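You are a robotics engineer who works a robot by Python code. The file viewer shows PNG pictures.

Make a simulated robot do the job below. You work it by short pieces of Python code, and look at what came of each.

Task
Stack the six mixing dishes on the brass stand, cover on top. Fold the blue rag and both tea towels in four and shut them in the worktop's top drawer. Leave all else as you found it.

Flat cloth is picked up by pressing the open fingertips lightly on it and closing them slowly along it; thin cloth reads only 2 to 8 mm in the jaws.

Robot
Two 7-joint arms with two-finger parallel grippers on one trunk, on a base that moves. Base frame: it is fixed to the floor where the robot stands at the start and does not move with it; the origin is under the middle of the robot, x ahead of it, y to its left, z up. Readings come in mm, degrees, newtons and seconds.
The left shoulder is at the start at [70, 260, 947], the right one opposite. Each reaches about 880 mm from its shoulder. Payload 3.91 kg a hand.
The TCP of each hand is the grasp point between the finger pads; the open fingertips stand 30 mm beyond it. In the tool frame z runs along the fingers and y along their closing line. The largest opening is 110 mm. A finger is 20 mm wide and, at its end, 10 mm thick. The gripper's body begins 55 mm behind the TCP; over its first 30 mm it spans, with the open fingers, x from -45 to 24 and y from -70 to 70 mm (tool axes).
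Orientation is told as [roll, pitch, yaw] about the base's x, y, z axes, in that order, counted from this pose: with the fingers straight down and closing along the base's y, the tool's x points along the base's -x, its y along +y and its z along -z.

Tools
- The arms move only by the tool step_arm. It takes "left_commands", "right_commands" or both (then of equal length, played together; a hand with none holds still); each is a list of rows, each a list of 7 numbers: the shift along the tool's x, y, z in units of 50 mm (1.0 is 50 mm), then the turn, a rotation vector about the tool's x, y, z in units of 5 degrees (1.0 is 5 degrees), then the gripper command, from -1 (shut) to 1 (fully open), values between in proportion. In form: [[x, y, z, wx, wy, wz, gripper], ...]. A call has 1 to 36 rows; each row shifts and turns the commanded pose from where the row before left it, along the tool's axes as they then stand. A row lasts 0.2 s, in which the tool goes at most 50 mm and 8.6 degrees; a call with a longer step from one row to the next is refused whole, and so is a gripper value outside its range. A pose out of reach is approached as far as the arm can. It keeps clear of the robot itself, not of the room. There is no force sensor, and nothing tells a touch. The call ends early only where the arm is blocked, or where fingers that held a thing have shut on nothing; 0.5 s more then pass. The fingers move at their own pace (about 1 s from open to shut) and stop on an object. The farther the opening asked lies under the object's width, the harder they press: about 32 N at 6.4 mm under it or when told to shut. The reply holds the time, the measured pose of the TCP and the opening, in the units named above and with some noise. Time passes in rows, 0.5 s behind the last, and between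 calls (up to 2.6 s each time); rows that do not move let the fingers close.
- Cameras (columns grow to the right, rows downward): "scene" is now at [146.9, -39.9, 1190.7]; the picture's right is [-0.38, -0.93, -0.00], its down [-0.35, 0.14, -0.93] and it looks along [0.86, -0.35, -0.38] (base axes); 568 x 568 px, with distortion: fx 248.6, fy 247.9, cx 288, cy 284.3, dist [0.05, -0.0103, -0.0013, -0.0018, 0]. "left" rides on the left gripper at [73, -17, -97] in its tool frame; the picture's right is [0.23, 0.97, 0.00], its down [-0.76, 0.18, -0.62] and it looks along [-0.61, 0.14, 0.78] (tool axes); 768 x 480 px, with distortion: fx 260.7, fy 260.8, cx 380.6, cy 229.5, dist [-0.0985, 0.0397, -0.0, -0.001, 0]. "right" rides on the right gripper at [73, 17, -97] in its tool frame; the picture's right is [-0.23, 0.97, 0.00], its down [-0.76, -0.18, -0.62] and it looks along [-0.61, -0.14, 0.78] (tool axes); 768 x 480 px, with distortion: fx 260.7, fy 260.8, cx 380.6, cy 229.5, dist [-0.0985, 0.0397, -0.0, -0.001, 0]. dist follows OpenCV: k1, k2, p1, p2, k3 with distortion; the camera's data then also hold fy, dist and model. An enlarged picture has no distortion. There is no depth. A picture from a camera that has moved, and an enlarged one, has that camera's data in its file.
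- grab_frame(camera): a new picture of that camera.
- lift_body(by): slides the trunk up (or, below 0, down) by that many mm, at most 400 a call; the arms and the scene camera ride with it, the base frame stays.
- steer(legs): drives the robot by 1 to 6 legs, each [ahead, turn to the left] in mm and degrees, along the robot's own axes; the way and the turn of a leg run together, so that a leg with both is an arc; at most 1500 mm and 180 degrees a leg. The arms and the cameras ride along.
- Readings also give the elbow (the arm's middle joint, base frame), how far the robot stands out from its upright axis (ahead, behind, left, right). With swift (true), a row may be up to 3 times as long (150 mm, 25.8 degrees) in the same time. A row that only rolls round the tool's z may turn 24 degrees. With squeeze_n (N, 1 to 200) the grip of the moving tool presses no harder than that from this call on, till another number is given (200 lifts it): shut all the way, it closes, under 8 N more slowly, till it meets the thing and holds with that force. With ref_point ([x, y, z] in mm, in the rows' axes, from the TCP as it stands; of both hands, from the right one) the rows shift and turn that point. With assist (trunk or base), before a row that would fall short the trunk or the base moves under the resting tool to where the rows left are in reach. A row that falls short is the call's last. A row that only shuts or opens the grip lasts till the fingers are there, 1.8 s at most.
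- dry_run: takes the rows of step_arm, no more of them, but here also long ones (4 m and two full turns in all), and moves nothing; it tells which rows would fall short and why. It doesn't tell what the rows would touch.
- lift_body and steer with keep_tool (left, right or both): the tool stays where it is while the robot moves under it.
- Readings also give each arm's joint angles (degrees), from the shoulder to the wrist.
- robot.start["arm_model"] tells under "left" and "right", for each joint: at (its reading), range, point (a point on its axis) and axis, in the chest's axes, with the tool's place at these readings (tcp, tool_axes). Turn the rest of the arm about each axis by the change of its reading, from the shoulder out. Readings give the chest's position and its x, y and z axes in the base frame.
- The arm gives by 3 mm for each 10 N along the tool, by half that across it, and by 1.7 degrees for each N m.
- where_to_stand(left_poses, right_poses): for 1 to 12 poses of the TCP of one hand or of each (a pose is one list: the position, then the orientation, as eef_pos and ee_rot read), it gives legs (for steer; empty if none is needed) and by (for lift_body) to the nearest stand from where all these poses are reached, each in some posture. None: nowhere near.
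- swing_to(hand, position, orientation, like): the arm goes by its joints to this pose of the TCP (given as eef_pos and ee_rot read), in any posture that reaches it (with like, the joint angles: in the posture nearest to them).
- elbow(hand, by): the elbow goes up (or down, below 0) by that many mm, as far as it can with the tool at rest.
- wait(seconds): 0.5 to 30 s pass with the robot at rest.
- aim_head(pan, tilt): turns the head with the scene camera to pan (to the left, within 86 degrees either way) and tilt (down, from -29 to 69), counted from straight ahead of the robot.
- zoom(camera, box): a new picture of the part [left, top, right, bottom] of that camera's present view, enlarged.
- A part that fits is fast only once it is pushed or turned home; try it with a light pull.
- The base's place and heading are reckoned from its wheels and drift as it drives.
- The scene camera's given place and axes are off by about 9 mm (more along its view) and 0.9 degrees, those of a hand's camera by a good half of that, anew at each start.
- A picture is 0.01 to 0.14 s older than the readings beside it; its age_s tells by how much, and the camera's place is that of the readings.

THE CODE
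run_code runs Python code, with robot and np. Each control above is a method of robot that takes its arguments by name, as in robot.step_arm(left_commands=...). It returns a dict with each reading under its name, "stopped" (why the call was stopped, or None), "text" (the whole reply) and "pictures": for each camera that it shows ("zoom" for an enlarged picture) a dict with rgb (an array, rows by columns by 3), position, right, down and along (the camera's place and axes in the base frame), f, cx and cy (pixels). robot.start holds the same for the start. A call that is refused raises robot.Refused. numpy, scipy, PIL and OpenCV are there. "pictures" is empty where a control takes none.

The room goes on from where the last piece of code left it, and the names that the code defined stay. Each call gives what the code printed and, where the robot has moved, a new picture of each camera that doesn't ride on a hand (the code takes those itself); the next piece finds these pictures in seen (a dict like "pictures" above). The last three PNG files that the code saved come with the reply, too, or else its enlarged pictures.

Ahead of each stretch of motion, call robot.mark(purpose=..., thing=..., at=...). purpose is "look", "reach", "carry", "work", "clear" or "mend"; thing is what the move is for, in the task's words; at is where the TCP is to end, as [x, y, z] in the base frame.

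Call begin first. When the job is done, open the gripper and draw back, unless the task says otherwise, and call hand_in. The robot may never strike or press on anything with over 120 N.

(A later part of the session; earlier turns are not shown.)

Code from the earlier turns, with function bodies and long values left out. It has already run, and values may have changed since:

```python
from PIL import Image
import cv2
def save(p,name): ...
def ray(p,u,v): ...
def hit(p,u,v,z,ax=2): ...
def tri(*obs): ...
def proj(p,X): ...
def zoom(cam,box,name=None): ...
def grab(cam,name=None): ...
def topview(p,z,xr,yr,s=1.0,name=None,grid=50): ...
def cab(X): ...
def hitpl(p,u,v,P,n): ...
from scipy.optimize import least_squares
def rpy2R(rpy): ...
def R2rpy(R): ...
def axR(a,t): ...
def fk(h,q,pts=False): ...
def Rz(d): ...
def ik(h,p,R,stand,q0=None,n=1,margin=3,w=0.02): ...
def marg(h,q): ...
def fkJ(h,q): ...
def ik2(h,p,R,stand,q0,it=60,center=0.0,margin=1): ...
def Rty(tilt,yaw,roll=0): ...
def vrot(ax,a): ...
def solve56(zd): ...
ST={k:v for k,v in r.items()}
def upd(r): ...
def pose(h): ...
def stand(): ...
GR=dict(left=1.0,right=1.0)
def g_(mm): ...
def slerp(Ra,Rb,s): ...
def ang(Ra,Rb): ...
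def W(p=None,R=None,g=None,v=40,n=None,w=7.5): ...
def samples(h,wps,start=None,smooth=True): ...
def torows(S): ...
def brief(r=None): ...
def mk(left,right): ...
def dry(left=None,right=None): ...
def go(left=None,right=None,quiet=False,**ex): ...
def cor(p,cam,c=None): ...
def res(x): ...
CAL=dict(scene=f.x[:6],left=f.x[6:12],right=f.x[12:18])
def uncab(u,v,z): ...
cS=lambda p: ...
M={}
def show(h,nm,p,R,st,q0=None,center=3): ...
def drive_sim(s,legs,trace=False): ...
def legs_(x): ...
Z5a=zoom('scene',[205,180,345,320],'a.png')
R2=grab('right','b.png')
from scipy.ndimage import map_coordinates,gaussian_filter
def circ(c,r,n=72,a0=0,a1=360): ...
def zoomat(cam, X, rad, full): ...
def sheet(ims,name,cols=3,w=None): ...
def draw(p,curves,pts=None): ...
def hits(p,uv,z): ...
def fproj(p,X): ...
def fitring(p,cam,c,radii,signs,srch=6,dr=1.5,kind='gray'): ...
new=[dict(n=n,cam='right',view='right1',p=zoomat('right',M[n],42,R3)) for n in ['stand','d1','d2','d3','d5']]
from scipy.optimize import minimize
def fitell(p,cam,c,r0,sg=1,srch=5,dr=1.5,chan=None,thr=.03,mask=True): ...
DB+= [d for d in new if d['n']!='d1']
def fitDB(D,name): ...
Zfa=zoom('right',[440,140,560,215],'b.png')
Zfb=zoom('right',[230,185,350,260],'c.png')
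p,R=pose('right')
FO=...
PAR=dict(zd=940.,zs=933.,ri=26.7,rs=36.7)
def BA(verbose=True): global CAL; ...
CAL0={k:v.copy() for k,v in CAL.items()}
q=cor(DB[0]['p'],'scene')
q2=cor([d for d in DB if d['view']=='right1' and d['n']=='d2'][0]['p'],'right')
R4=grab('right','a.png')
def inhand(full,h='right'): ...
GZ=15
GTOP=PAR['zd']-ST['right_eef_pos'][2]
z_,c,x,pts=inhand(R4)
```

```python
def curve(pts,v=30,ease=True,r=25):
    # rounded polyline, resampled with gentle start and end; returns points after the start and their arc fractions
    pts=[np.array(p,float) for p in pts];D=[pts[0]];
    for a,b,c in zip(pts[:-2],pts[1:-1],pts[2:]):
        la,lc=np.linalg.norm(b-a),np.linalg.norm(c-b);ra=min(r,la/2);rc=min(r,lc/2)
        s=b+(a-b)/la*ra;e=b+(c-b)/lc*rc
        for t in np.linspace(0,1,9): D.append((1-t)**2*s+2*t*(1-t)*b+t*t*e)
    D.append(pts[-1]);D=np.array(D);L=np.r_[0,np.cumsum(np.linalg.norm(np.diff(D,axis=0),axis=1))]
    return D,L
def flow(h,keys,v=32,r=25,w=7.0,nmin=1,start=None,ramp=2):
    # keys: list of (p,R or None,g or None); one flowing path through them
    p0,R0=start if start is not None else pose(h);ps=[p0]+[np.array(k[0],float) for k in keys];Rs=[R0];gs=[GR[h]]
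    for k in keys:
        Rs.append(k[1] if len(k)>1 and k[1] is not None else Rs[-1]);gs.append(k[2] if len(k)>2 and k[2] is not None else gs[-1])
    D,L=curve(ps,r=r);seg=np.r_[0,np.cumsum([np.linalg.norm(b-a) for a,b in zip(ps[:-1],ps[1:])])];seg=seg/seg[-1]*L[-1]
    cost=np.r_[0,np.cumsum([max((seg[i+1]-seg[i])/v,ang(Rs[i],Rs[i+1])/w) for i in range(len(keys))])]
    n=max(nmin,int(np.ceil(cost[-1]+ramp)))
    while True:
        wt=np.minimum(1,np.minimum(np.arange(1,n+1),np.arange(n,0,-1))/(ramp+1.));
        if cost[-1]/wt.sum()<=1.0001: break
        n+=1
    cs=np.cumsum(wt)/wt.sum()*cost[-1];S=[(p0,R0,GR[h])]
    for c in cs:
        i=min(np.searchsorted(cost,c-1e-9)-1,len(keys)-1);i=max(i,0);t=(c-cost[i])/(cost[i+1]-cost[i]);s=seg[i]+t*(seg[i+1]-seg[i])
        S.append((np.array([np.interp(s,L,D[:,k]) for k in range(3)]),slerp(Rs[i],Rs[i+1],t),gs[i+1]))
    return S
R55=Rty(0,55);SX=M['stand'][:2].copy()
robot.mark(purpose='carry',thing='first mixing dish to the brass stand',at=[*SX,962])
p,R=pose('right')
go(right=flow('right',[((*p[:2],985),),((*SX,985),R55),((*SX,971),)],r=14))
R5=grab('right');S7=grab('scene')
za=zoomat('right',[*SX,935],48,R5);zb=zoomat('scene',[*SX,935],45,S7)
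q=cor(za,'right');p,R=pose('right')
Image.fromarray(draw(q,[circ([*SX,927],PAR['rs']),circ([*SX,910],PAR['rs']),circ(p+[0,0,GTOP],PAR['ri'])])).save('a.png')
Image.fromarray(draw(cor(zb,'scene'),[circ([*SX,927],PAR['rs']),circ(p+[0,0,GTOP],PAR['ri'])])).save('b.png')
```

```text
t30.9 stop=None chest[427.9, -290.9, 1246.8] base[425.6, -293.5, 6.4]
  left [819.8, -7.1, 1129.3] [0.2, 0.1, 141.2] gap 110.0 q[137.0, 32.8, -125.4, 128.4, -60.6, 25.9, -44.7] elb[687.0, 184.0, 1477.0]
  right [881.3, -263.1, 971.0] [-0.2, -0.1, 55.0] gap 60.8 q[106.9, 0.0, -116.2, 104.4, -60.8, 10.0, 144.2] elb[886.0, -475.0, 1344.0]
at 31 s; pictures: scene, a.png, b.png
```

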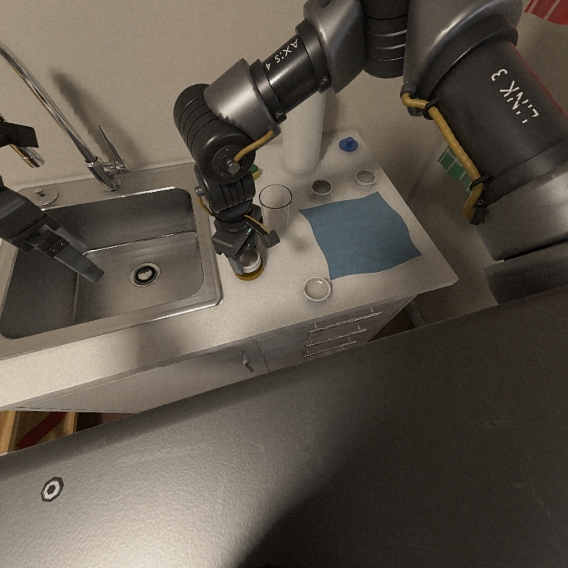

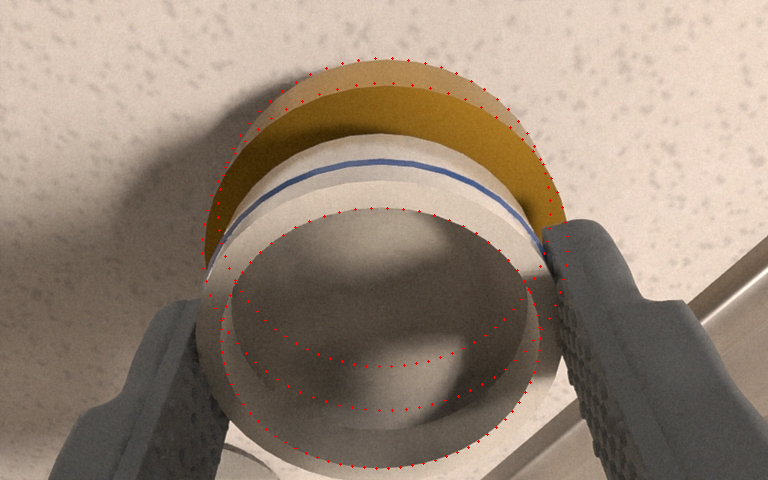

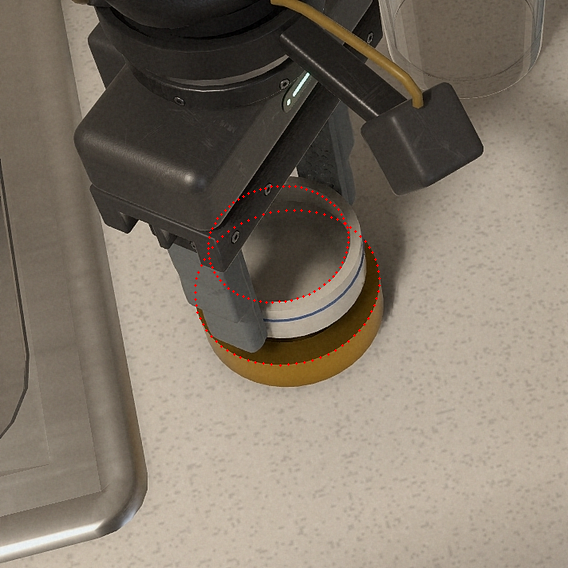

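```python
SX=np.array([881.4,-262.2])
go(right=[W((*SX,966),R55,n=1),W((*SX,961.5),v=2.5)])
R5=grab('right');S7=grab('scene')
def check(ztop,name='a.png',held=True):
    Rf=grab('right');Sf=grab('scene')
    za=zoomat('right',[*SX,ztop-8],48,Rf);zb=zoomat('scene',[*SX,ztop-20],45,Sf);p,R=pose('right')
    cv=[circ([*SX,927],PAR['rs']),circ([*SX,ztop],PAR['ri'])]
    sheet([draw(cor(za,'right'),cv),draw(cor(zb,'scene'),cv)],name,2)
    return za,zb
za,zb=check(947)
```

```text
t31.7 stop=None chest[427.6, -290.4, 1246.7] base[425.6, -293.5, 6.4]
  left [819.4, -6.6, 1129.3] [0.2, 0.2, 141.2] gap 110.0 q[137.0, 32.8, -125.4, 128.4, -60.6, 25.9, -44.7] elb[687.0, 184.0, 1477.0]
  right [881.9, -261.2, 961.6] [0.3, 0.2, 55.0] gap 60.8 q[105.7, -0.2, -116.7, 103.2, -60.5, 9.7, 143.4] elb[888.0, -473.0, 1335.0]
at 32 s; pictures: scene, a.png
```

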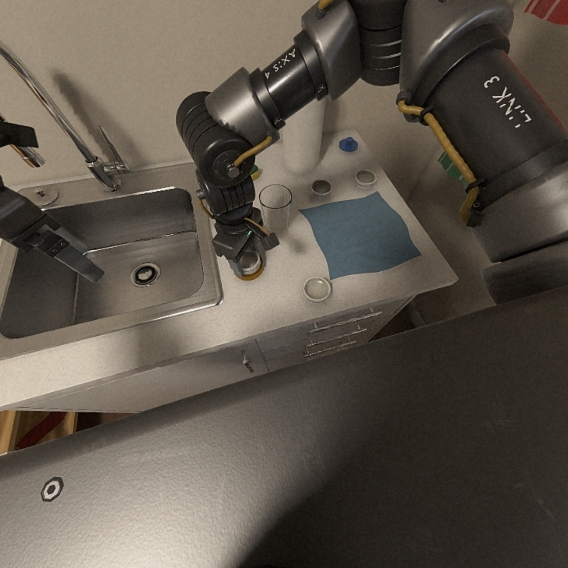

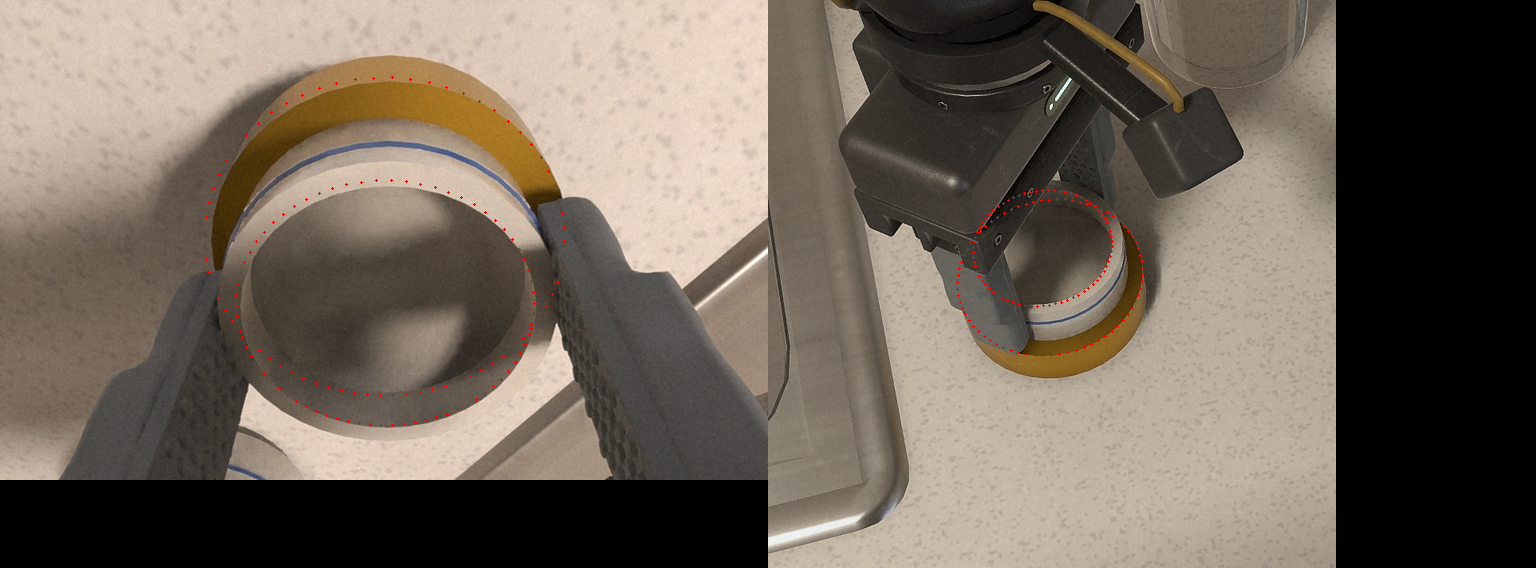

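```python
CMD={'right':(np.r_[SX+[0.2,0.6],961.6],R55),'left':pose('left')}
def meas(h): return np.array(ST[h+'_eef_pos'],float),rpy2R(ST[h+'_ee_rot'])
def pose(h): return CMD[h]
def sync(h=None):
    for k in ([h] if h else ['left','right']): CMD[k]=meas(k)
def go(left=None,right=None,quiet=False,gain=0.35,**ex):
    Ss={h:(w if isinstance(w[0],tuple) else samples(h,w)) for h,w in(('left',left),('right',right)) if w is not None}
    kw,n=mk(Ss.get('left'),Ss.get('right'))
    for i in range(0,n,36):
        r=upd(robot.step_arm(**{k:v[i:i+36] for k,v in kw.items()},**ex))
        for k,v in kw.items(): GR[k[:-9]]=v[i:i+36][-1][6]
        if r['stopped']: print('STOPPED',r['stopped']);break
    for h,S in Ss.items():
        pm,Rm=meas(h);pc,Rc=S[-1][:2];e=pm-pc
        if not quiet: print(h,'err',e,'ang',round(ang(Rc,Rm),2),'|',ST[h+'_eef_pos'],ST[h+'_ee_rot'],'gap',ST[h+'_finger_gap'],'q',ST[h+'_joint angles'],'elb',np.round(cab(ST[h+'_elbow'])))
        if r['stopped'] or (np.linalg.norm(e)>4 and gain>0): CMD[h]=(pm,Rm);print(r['text'][:300])
        else: CMD[h]=(pc+gain*e,slerp(Rc,Rm,gain))
    return r
robot.mark(purpose='clear',thing='first mixing dish',at=[*SX,1010])
go(right=[W(g=g_(82),n=1)])
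robot.mark(purpose='reach',thing='second mixing dish',at=[*M['d2'][:2],949])
R60=Rty(0,60)
go(right=flow('right',[((*SX,1005),),((*M['d2'][:2],1005),R60),((*M['d2'][:2],985),)],r=15))
R6=grab('right','a.png');S8=grab('scene')
zb=zoomat('scene',[*SX,935],45,S8)
Image.fromarray(draw(cor(zb,'scene'),[circ([*SX,927],PAR['rs']),circ([*SX,947],PAR['ri'])])).save('b.png')
def locate(n,full,z=None,name='c.png'):
    c0=M[n].copy()
    if z: c0[2]=z
    z_=zoomat('right',c0,40,full);c,x,pts=fitell(z_,'right',c0,PAR['ri'],1,srch=4,dr=.5)
    Image.fromarray(draw(cor(z_,'right'),[circ(c0,PAR['ri'],36)],pts)).save(name);print(n,c,x,len(pts),'was',M[n]);return c
c=locate('d2',R6)
```

```text
right err [-0.3 -0.  -0.3] ang 0.36 | [881.3, -261.6, 961.3] [0.3, 0.2, 55.0] gap 81.8 q [105.6, -0.2, -116.7, 103.4, -60.5, 9.6, 143.5] elb [ 147.  260. 1335.]
right err [-0.1  0.4  0.4] ang 0.35 | [985.4, -243.0, 985.4] [0.2, 0.2, 59.8] gap 81.8 q [106.8, -5.0, -122.1, 77.1, -60.5, 23.9, 119.9] elb [ 142.  290. 1339.]
d2 [ 985.8 -241.9  933.9] [26.5 -0.1  0.4] 77 was [ 985.5 -243.4  933.9]
at 34 s; pictures: scene, a.png, b.png, c.png
```

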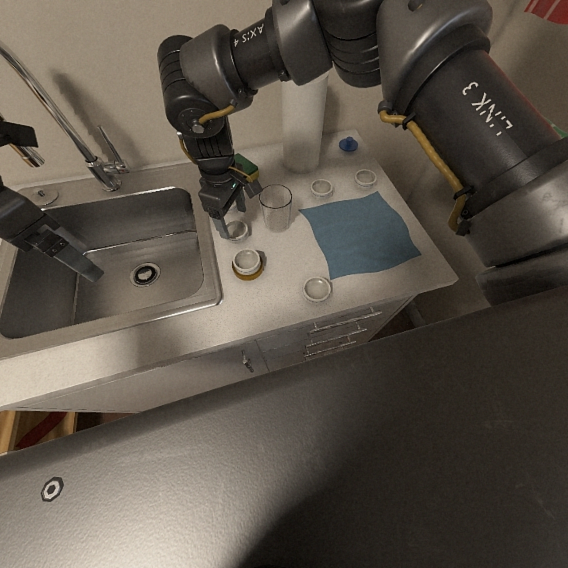

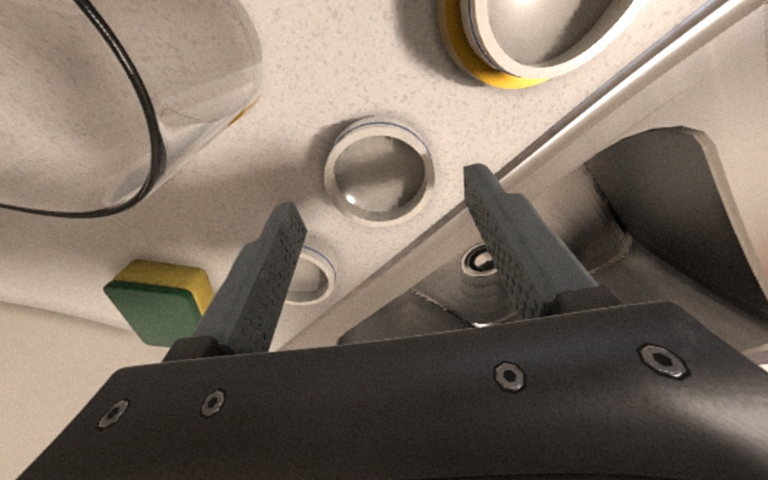

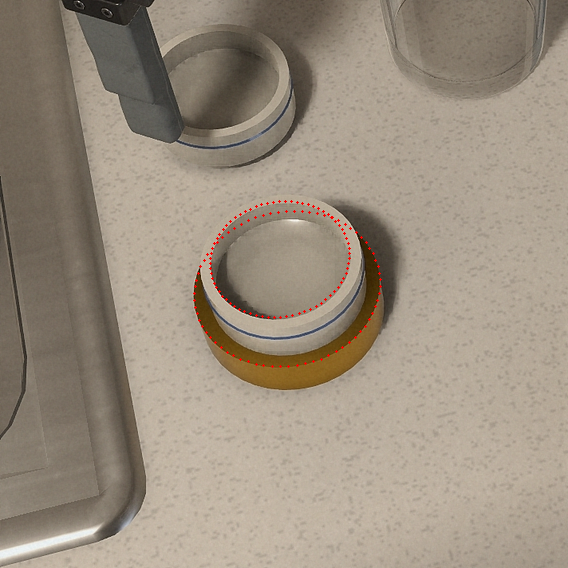

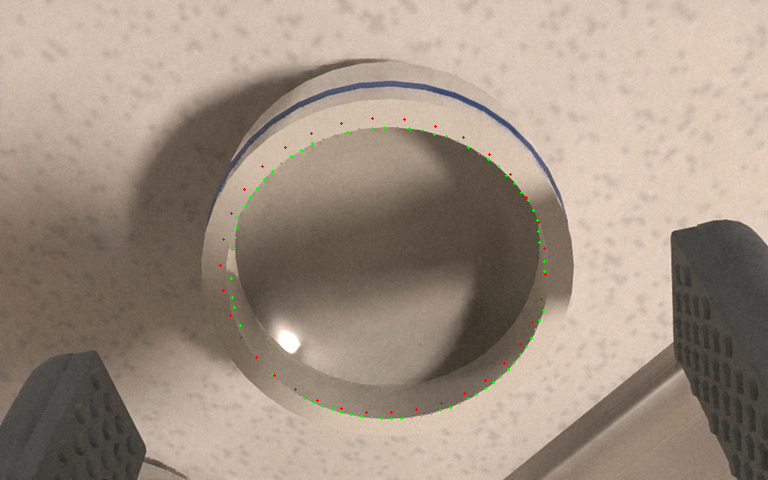

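```python
def pick(c,R,zt=949,along=0):
    tp=np.r_[c[:2],919.]-30*R[:,2]+along*R[:,2]
    go(right=flow('right',[(tp,R)],v=20,ramp=1)+[(tp,R,-1)],squeeze_n=15)
    f=grab('right');pm,Rm=meas('right')
    c0=np.r_[c[:2],PAR['zd']];z_=zoomat('right',c0,40,f);cc,x,pts=fitell(z_,'right',c0,PAR['ri'],1,srch=3,dr=.5)
    off=Rm.T@(cc-pm);print('in hand',off,x,len(pts));Image.fromarray(draw(cor(z_,'right'),[],pts)).save('c.png')
    return off
def tcp_for(top,off,R): return np.array(top,float)-R@off
off=pick(c,R60)
robot.mark(purpose='carry',thing='second mixing dish to the stack',at=[*SX,982])
p,R=pose('right');tp=tcp_for([*SX,967],off,R55)
go(right=flow('right',[((*p[:2],tp[2]+26),),(tp+[0,0,26],R55),(tp+[0,0,8],)],r=14))
def check(zlow,zheld,name='a.png'):
    Rf=grab('right');Sf=grab('scene');pm,Rm=meas('right');top=pm+Rm@off
    za=zoomat('right',[*SX,zheld-8],42,Rf);zb=zoomat('scene',[*SX,zheld-20],45,Sf)
    cv=[circ([*SX,927],PAR['rs']),circ([*SX,zlow-BLU],31),circ(top-[0,0,BLU],31),circ(top,PAR['ri'])]
    print('held top',top)
    qb=cor(zb,'scene');ib=cv2.resize(np.asarray(zb['rgb']),None,fx=2,fy=2,interpolation=cv2.INTER_CUBIC);qb.update(rgb=ib,f=qb['f']*2,cx=qb['cx']*2+.5,cy=qb['cy']*2+.5)
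    sheet([draw(cor(za,'right'),cv),draw(qb,cv)[280:860,250:900]],name,2)
    return za,zb
BLU=6.7
za,zb=check(947,975)
```

```text
right err [-0.3  0.   0.1] ang 0.41 | [985.5, -241.9, 949.1] [0.2, 0.3, 60.2] gap 60.9 q [103.3, -6.0, -124.5, 75.5, -58.0, 21.6, 119.5] elb [ 147.  295. 1315.]
in hand [-0.3 -0.1 15.2] [26.4 -0.1  0.5] 73
right err [-0.1  0.2 -0.1] ang 0.14 | [881.1, -262.2, 990.1] [0.1, -0.1, 55.0] gap 60.8 q [108.8, 0.7, -114.6, 104.9, -61.8, 12.1, 144.4] elb [ 141.  255. 1357.]
held top [ 881.3 -262.   974.9]
at 39 s; pictures: scene, c.png, a.png
```

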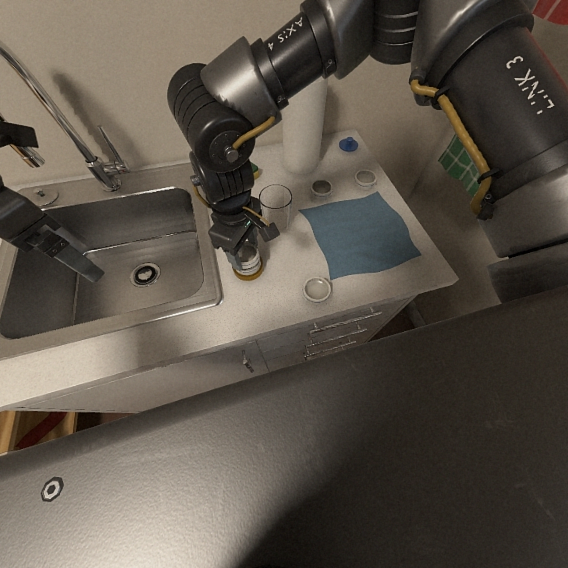

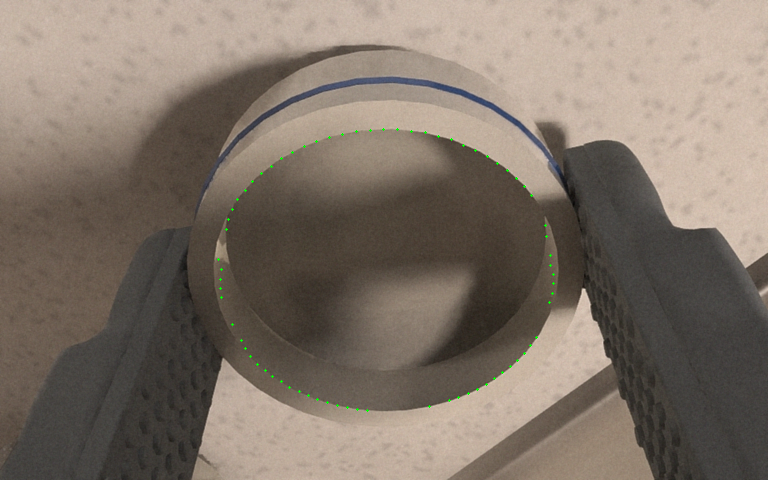

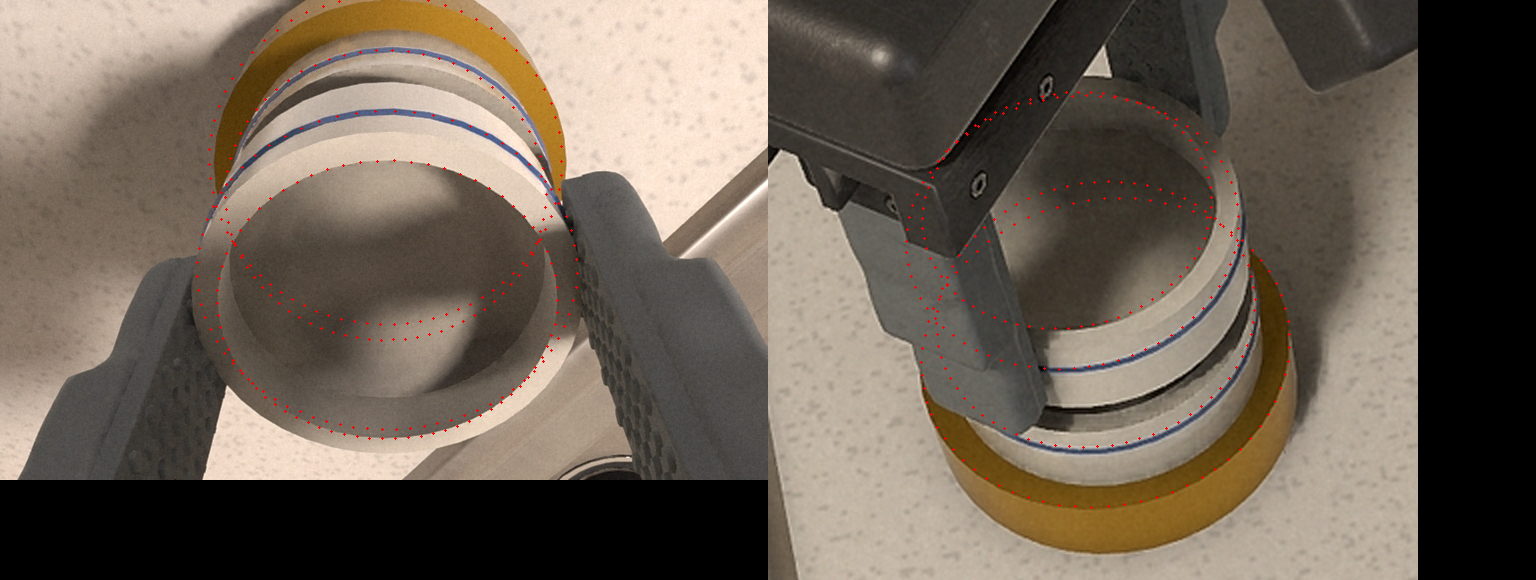

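```python
go(right=[W(tp+[0,0,3.5],n=1),W(tp+[0,0,-0.6],v=2.2)])
za,zb=check(947,967)
```

```text
right err [0.2 0.4 0.7] ang 0.12 | [881.4, -262.0, 982.3] [0.1, 0.0, 55.1] gap 60.8 q [107.8, 0.5, -115.1, 104.5, -61.6, 11.3, 144.0] elb [ 143.  255. 1350.]
held top [ 881.6 -261.8  967.1]
at 40 s; pictures: scene, a.png
```

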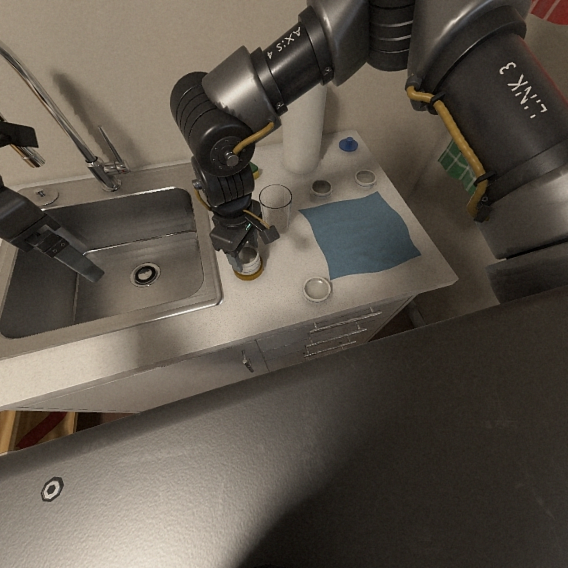

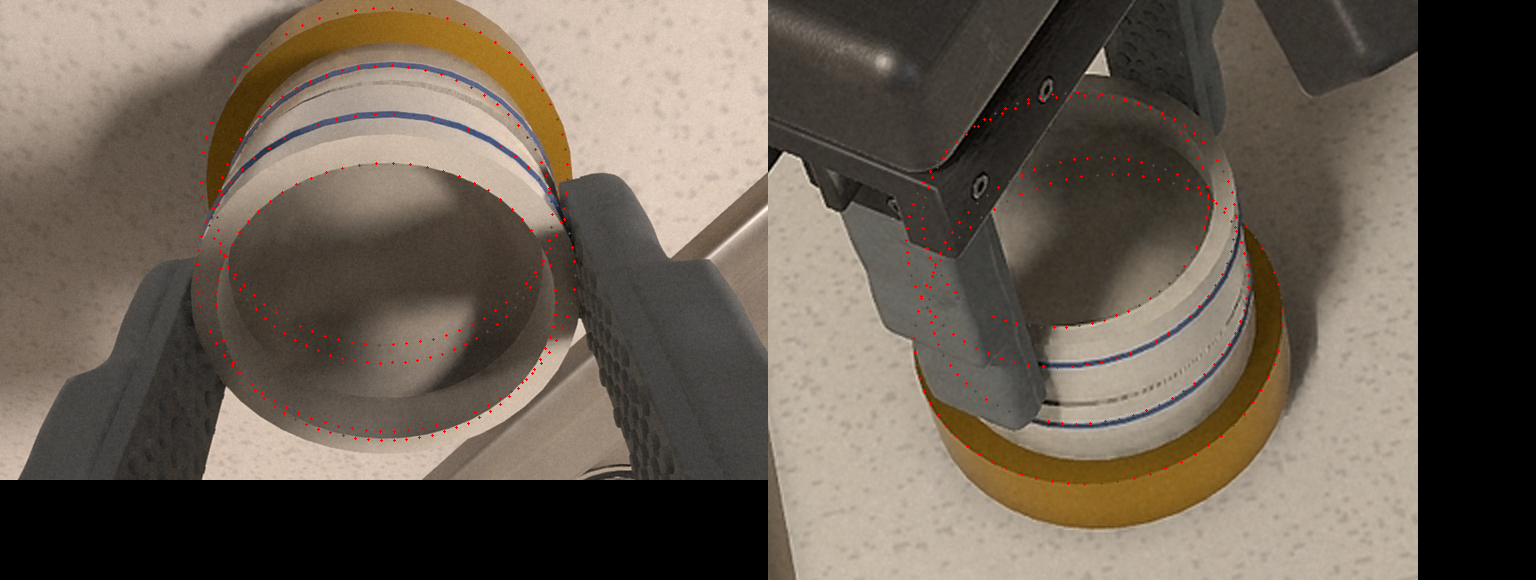

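```python
X=tri((cS(Z5a),284,66),(cor(R2,'right'),355,248));print('glass top',X);M['glass']=X[0]
go(right=[W(tp+[0,0,-1.9],n=1),W(g=g_(82),n=1)])
Rd1=Rty(12,27)
def pre(c,R,up=36): return np.r_[c[:2],919.]-30*R[:,2]+[0,0,up]
robot.mark(purpose='reach',thing='third mixing dish',at=[float(x) for x in pre(M['d1'],Rd1,0)])
w=flow('right',[((*SX,1022),),((985,-238,1022),Rty(6,42)),(pre(M['d1'],Rd1,55),Rd1),(pre(M['d1'],Rd1),)],r=18)
t=dry(right=w)
if 'every row' in t:
    go(right=w)
    R6=grab('right','a.png');S8=grab('scene');c=locate('d1',R6)
    def stackview(n,name='b.png'):
        zb=zoomat('scene',[*SX,927+10*n],45,grab('scene'))
        qb=cor(zb,'scene');ib=cv2.resize(np.asarray(zb['rgb']),None,fx=2,fy=2,interpolation=cv2.INTER_CUBIC);qb.update(rgb=ib,f=qb['f']*2,cx=qb['cx']*2+.5,cy=qb['cy']*2+.5)
        cv=[circ([*SX,927],PAR['rs']),circ([*SX,927+PITCH*n],PAR['ri'])]+[circ([*SX,927+PITCH*k-BLU],31,24,120,260) for k in range(1,n+1)]
        Image.fromarray(draw(qb,cv)[180:950,250:900]).save(name)
    PITCH=19.3;stackview(2)
```

```text
glass top (array([1011.8, -353.8,  996. ]), [1.3, 1.3])
right err [ 0.5 -0.6 -0.6] ang 0.16 | [881.7, -263.0, 979.7] [0.2, 0.0, 55.1] gap 81.8 q [107.6, 0.6, -115.2, 104.5, -61.5, 11.1, 143.9] elb [ 143.  255. 1348.]
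dry 11 every row is in reach
right err [-0.5  0.2  0.8] ang 0.22 | [1083.1, -231.2, 985.1] [-0.1, -12.2, 27.0] gap 81.8 q [101.7, -6.0, -121.3, 59.0, -58.4, 17.2, 139.6] elb [ 148.  297. 1307.]
d1 [1090.5 -226.1  933.9] [26.7  0.2 -0.1] 88 was [1089.1 -228.6  933.9]
at 44 s; pictures: scene, a.png, c.png, b.png
```

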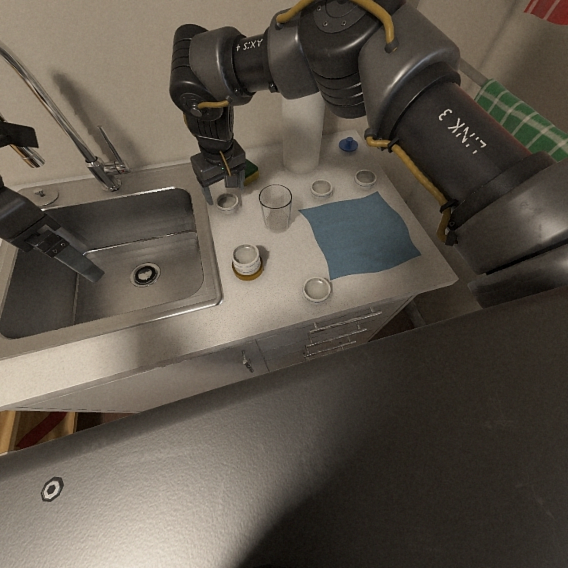

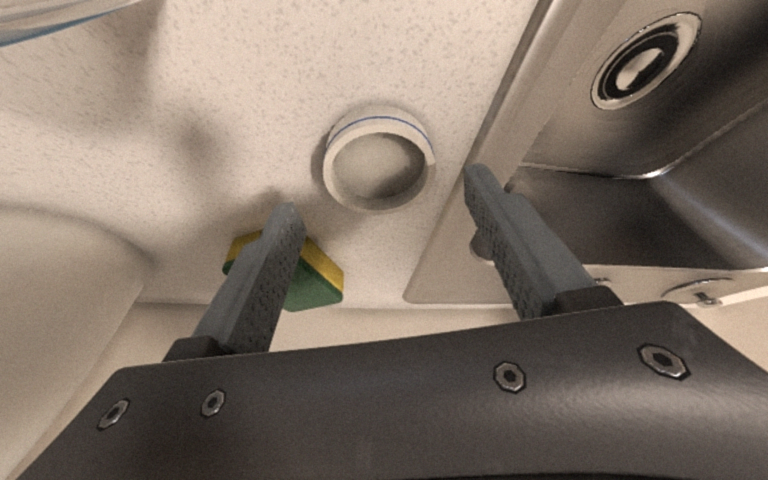

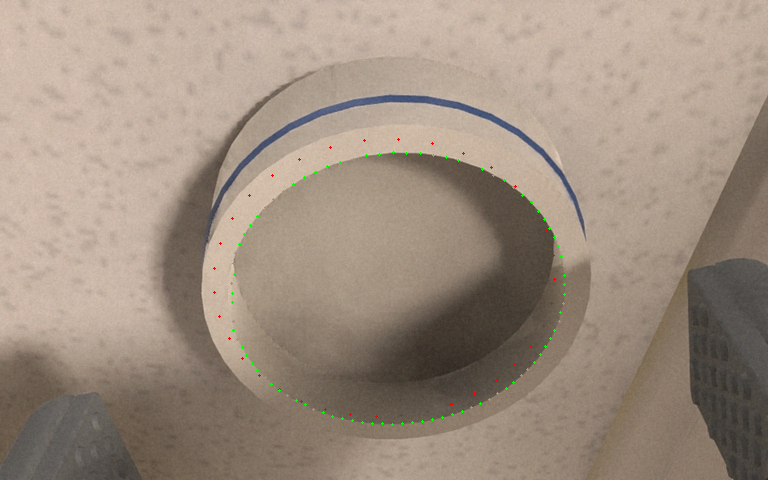

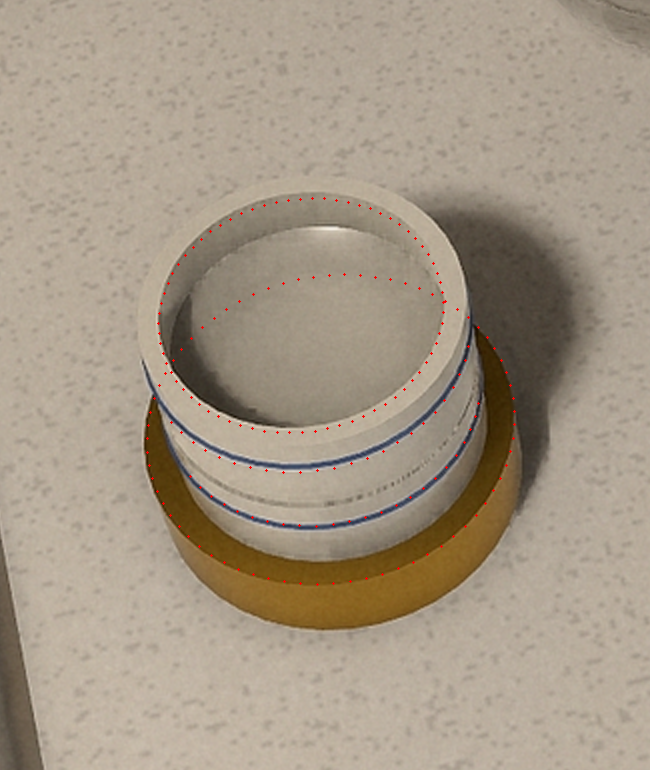

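```python
def bluepts(q,c,r=31,tol=2.2):
    im=gaussian_filter(np.asarray(q['rgb']).astype(float),(.6,.6,0));b=np.log(im[...,2]+5)-np.log(im[...,0]+5)
    a0=np.degrees(np.arctan2(*(q['position']-c)[[1,0]]));a=np.radians(a0+np.arange(-64,65,2.));E=np.stack([np.cos(a),np.sin(a),0*a],1)
    dz=np.arange(-6,6.01,.1);X=(np.array(c)+r*E)[None]+dz[:,None,None]*[0,0,1.];uv=fproj(q,X)
    v=map_coordinates(b,[uv[...,1],uv[...,0]],order=1,cval=-1);lum=map_coordinates(im[...,0],[uv[...,1],uv[...,0]],order=1);out=[]
    for j in range(len(a)):
        m=v[:,j].max();md=np.median(v[:,j])
        if m-md>.13 and m>-.05 and np.median(lum[:,j])>85:
            w=np.clip(v[:,j]-(m+md)/2,0,None);out.append((uv[:,j]*w[:,None]).sum(0)/w.sum())
    return np.array(out)
def bluefit(qs,c0,r=31,fixz=False):
    c0=np.array(c0,float);P=[bluepts(q,c0,r) for q in qs]
    def res(c):
        return np.concatenate([(np.linalg.norm(hits(q,p,c[2])[:,:2]-c[:2],axis=1)-r)/.15 for q,p in zip(qs,P) if len(p)]+[[(c[2]-c0[2])/(.01 if fixz else 3)]])
    f=least_squares(res,c0,loss='soft_l1');return f.x,[len(p) for p in P],np.sqrt(np.mean(f.fun**2))*.15
qs=[cor(za,'right'),cor(zb,'scene')]
with np.printoptions(precision=2):
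    for z_ in(947,967): print(bluefit(qs,[*SX,z_-BLU]))
```

```text
(array([ 880.8 , -261.85,  940.17]), [52, 46], np.float64(0.23920124357131067))
(array([ 881.79, -261.91,  960.13]), [53, 43], np.float64(0.26229191316708406))
at 44 s; pictures: none, as the robot has not moved
```

```python
PITCH=20
def hover(k,Rp,via=[],r=18):
    global tp
    p,R=pose('right');tp=tcp_for([*SX,927+20*k],off,Rp)
    robot.mark(purpose='carry',thing=f'mixing dish {k} to the stack',at=[float(x) for x in tp])
    keys=(via or [((*p[:2],tp[2]+20),)])+[(tp+[0,0,26],Rp),(tp+[0,0,8],)]
    w=flow('right',keys,r=r);t=dry(right=w)
    if 'every row' in t: go(right=w);return offset(k)
def offset(k):
    global za,zb
    pm,Rm=meas('right');top=pm+Rm@off
    za,zb=check(907+20*k,top[2]);qs=[cor(za,'right'),cor(zb,'scene')]
    lo=bluefit(qs,[*SX,907+20*k-BLU-.1]);hi=bluefit(qs,top-[0,0,BLU])
    with np.printoptions(precision=2): print('low',lo,'\nheld',hi,'\nheld-low',hi[0]-lo[0])
    return hi[0]-lo[0]
off=pick(c,Rd1)
dlt=hover(3,Rty(12,50))
```

```text
right err [0.1 0.2 0.1] ang 0.25 | [1085.1, -228.8, 948.4] [-0.1, -12.2, 26.9] gap 61.3 q [97.4, -7.1, -122.3, 55.7, -56.7, 15.4, 138.3] elb [ 150.  304. 1279.]
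in hand [-2.6  0.2 15.4] [26.3  0.3  0.3] 72
dry 12 every row is in reach
right err [-0.4  0.1 -0.2] ang 0.32 | [877.5, -266.6, 1009.3] [0.3, -12.0, 49.8] gap 61.3 q [110.1, 6.8, -111.9, 116.4, -58.7, -1.2, 154.7] elb [ 139.  215. 1366.]
held top [ 881.  -262.   994.8]
low (array([ 881.15, -262.15,  961.81]), [60, 55], np.float64(0.3781258081378992)) 
held (array([ 879.13, -263.55,  992.07]), [59, 44], np.float64(0.29547612218898234)) 
held-low [-2.01 -1.4  30.26]
at 49 s; pictures: scene, c.png, a.png
```

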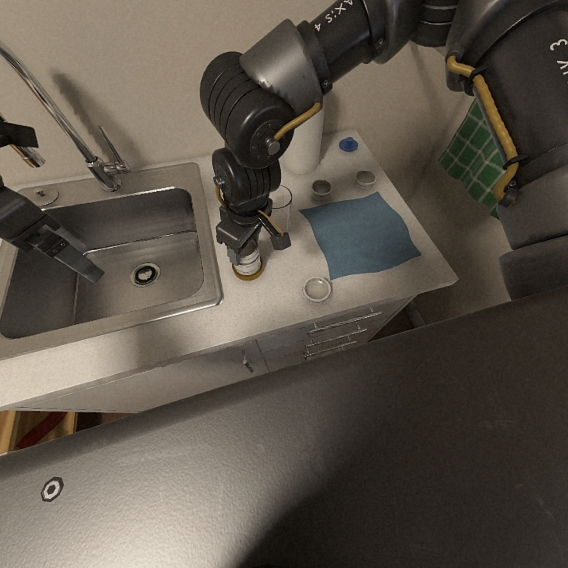

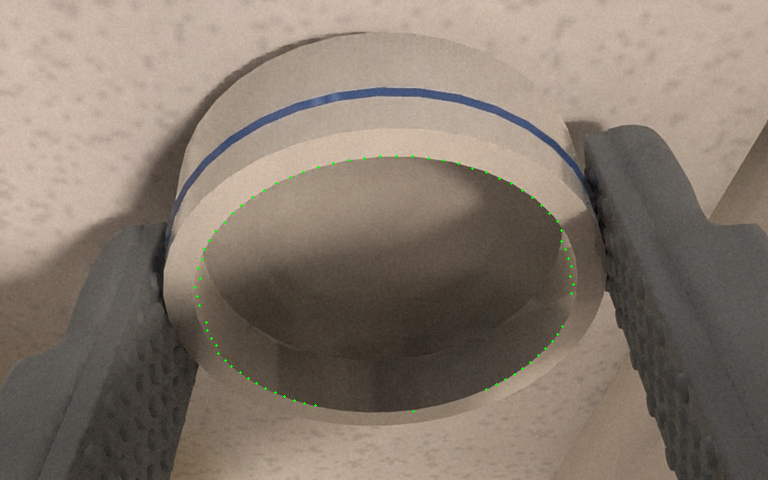

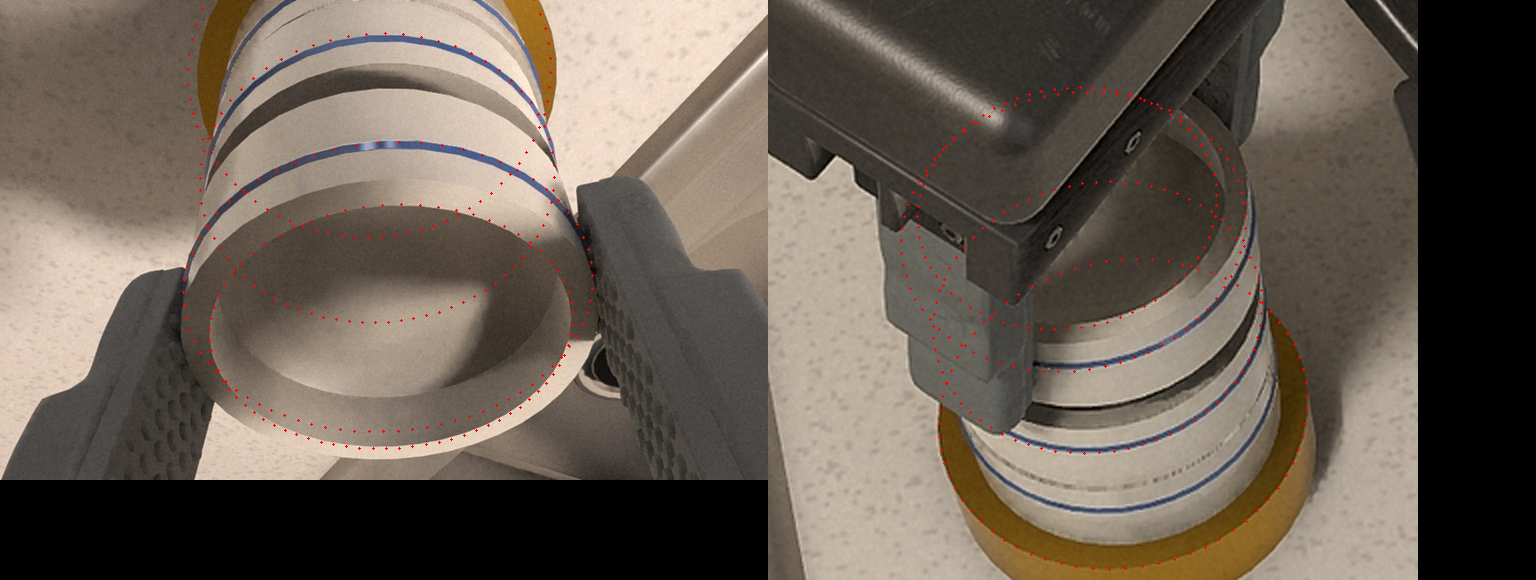

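```python
def offset(k,new=True):
    global za,zb
    pm,Rm=meas('right');top=pm+Rm@off
    if new: za,zb=check(907+20*k,top[2])
    qs=[cor(za,'right'),cor(zb,'scene')];o=[]
    for q_ in (qs[:1],qs[1:],qs):
        lo=bluefit(q_,[*SX,907+20*k-BLU-.1],fixz=True);hi=bluefit(q_,top-[0,0,BLU],fixz=True);o.append(hi[0]-lo[0])
        with np.printoptions(precision=2): print('low',lo[0],lo[1],round(lo[2],2),'held',hi[0],hi[1],round(hi[2],2),'held-low',o[-1])
    return np.mean(o,0)
dlt=offset(3,False)
```

```text
low [ 881.71 -261.3   960.2 ] [60] 0.06 held [ 881.32 -261.93  988.07] [59] 0.06 held-low [-0.39 -0.63 27.87]
low [ 882.07 -262.86  960.2 ] [55] 0.03 held [ 881.89 -263.64  988.07] [44] 0.04 held-low [-0.17 -0.78 27.87]
low [ 881.82 -261.63  960.2 ] [60, 55] 0.46 held [ 881.38 -262.08  988.07] [59, 44] 0.46 held-low [-0.44 -0.44 27.87]
at 49 s; pictures: none, as the robot has not moved
```

```python
def setdown(k,dlt):
    p,R=pose('right');t=p-[dlt[0],dlt[1],dlt[2]-20]
    go(right=[W(t+[0,0,4.5],n=1),W(t+[0,0,-0.7],v=2.7)])
    d=offset(k);return d
d=setdown(3,dlt+[0.2,0,0])
if abs(d[2]-20)<1.2 and np.hypot(*d[:2])<1.5:
    robot.mark(purpose='clear',thing='mixing dish 3',at=[*SX,1035]);go(right=[W(g=g_(82),n=1)])
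    Rd4=Rty(0,50);p,R=pose('right')
    robot.mark(purpose='reach',thing='fourth mixing dish',at=[*M['d4'][:2],949])
    w=flow('right',[((*p[:2],1040),),((825,-345,1040),Rty(3,50)),(pre(M['d4'],Rd4,55),Rd4),(pre(M['d4'],Rd4),)],r=22)
    t=dry(right=w)
    if 'every row' in t:
        go(right=w);R6=grab('right');c=locate('d4',R6)
        save(zoomat('right',[*SX,960],55,R6),'b.png')
```

```text
right err [0.  0.2 0.8] ang 0.25 | [877.9, -265.9, 1001.7] [0.2, -12.1, 49.7] gap 61.3 q [109.1, 6.6, -112.3, 115.9, -58.6, -2.1, 154.3] elb [ 141.  216. 1360.]
held top [ 881.4 -261.3  987.2]
low [ 881.79 -261.59  960.2 ] [61] 0.06 held [ 881.9  -261.3   980.48] [62] 0.06 held-low [ 0.11  0.3  20.28]
low [ 881.8  -262.82  960.2 ] [51] 0.03 held [ 882.07 -262.65  980.48] [43] 0.05 held-low [ 0.27  0.17 20.28]
low [ 881.79 -261.8   960.2 ] [61, 51] 0.38 held [ 881.88 -261.42  980.48] [62, 43] 0.39 held-low [ 0.09  0.38 20.28]
right err [0.2 0.3 0.3] ang 0.16 | [878.1, -265.7, 1001.5] [0.2, -12.1, 49.7] gap 82.3 q [109.1, 6.5, -112.3, 115.9, -58.6, -2.1, 154.3] elb [ 141.  216. 1360.]
dry 10 every row is in reach
right err [ 0.2 -0.6 -0.1] ang 0.36 | [784.2, -408.4, 984.9] [-0.3, 0.0, 50.2] gap 82.3 q [110.0, 17.2, -116.2, 141.5, -63.1, -3.0, 165.2] elb [ 131.  146. 1360.]
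d4 [ 784.1 -407.6  933.9] [26.3  0.   0.5] 71 was [ 784.  -407.8  933.9]
at 53 s; pictures: scene, a.png, c.png, b.png
```

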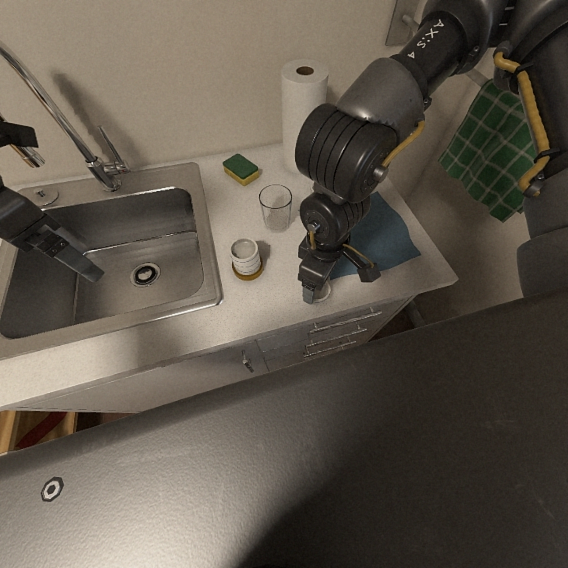

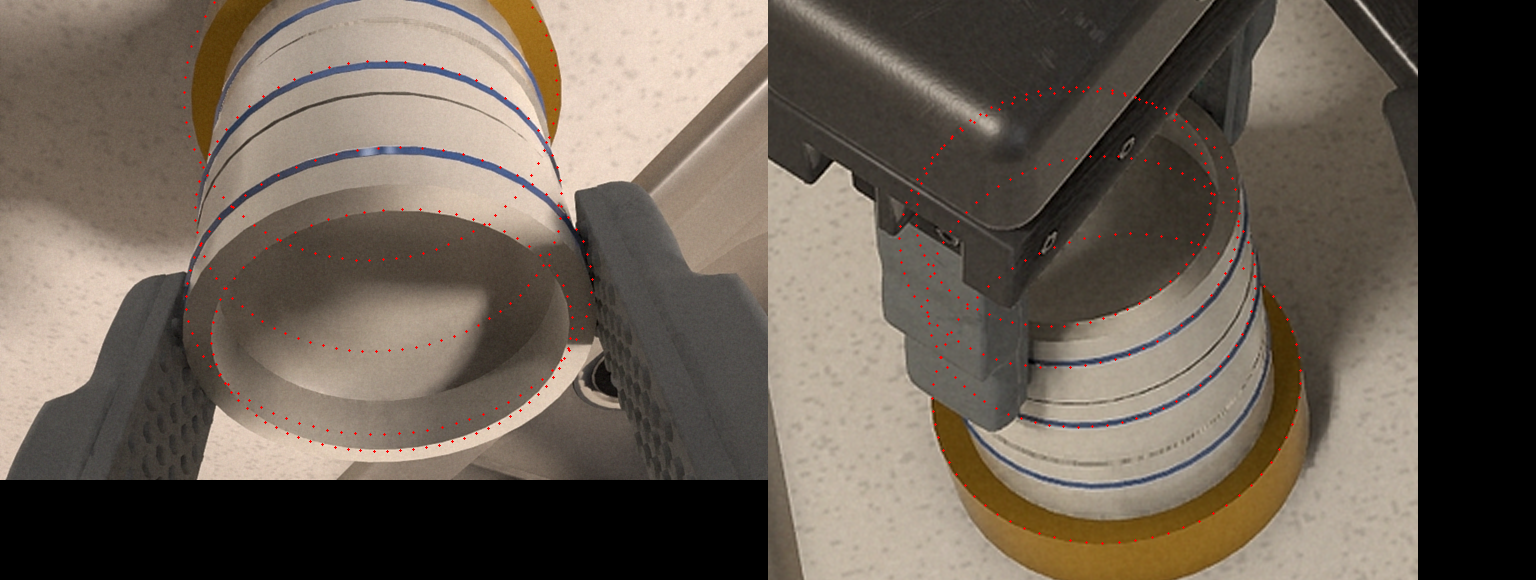

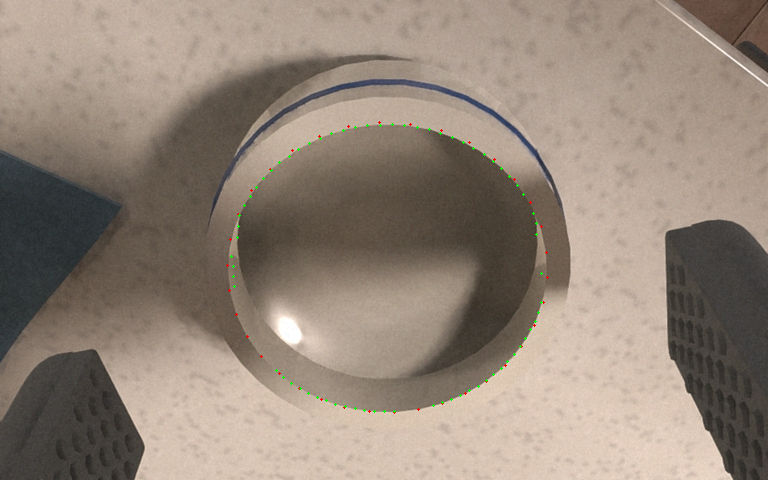

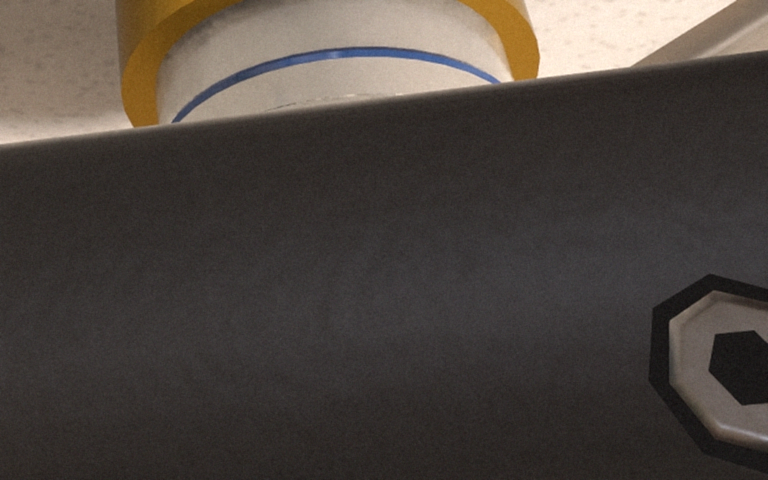

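```python
SX=np.array([881.7,-262.0])
off=pick(c,Rd4)
dlt=hover(4,Rty(0,55),via=[((786,-404,1000),),((830,-338,1048),)],r=25)
stackok=dlt is not None and np.hypot(*dlt[:2])<2
if stackok:
    d=setdown(4,dlt)
```

```text
right err [0.3 0.  0.2] ang 0.36 | [784.4, -407.6, 949.2] [-0.3, 0.0, 50.2] gap 61.5 q [104.2, 16.3, -118.6, 139.0, -63.7, -8.7, 163.3] elb [ 143.  151. 1323.]
in hand [ 0.3 -0.1 15.3] [26.4 -0.1  0.5] 70
dry 10 every row is in reach
right err [ 0.4 -0.2 -0.5] ang 0.14 | [882.2, -261.9, 1029.8] [0.0, 0.1, 54.9] gap 61.3 q [113.3, 1.3, -112.6, 105.4, -62.9, 16.9, 144.8] elb [ 132.  251. 1387.]
held top [ 882.1 -262.2 1014.5]
low [ 881.61 -261.62  980.2 ] [55] 0.04 held [ 882.07 -262.24 1007.79] [52] 0.03 held-low [ 0.46 -0.62 27.59]
low [ 881.72 -262.22  980.2 ] [59] 0.04 held [ 882.55 -262.97 1007.79] [44] 0.04 held-low [ 0.83 -0.75 27.59]
low [ 881.7  -261.91  980.2 ] [55, 59] 0.17 held [ 882.23 -262.43 1007.79] [52, 44] 0.2 held-low [ 0.53 -0.52 27.59]
right err [ 0.3 -0.1  0.5] ang 0.17 | [881.7, -261.2, 1022.3] [0.0, 0.0, 54.8] gap 61.3 q [112.4, 1.1, -112.9, 105.4, -62.8, 15.9, 144.9] elb [ 134.  252. 1381.]
held top [ 881.6 -261.5 1007. ]
low [ 881.93 -261.37  980.2 ] [56] 0.05 held [ 881.75 -261.51 1000.29] [52] 0.04 held-low [-0.18 -0.14 20.09]
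low [ 881.74 -262.35  980.2 ] [48] 0.03 held [ 881.77 -262.6  1000.29] [43] 0.03 held-low [ 0.02 -0.24 20.09]
low [ 881.85 -261.53  980.19] [56, 48] 0.35 held [ 881.72 -261.67 1000.29] [52, 43] 0.34 held-low [-0.13 -0.14 20.09]
at 59 s; pictures: scene, c.png, a.png
```

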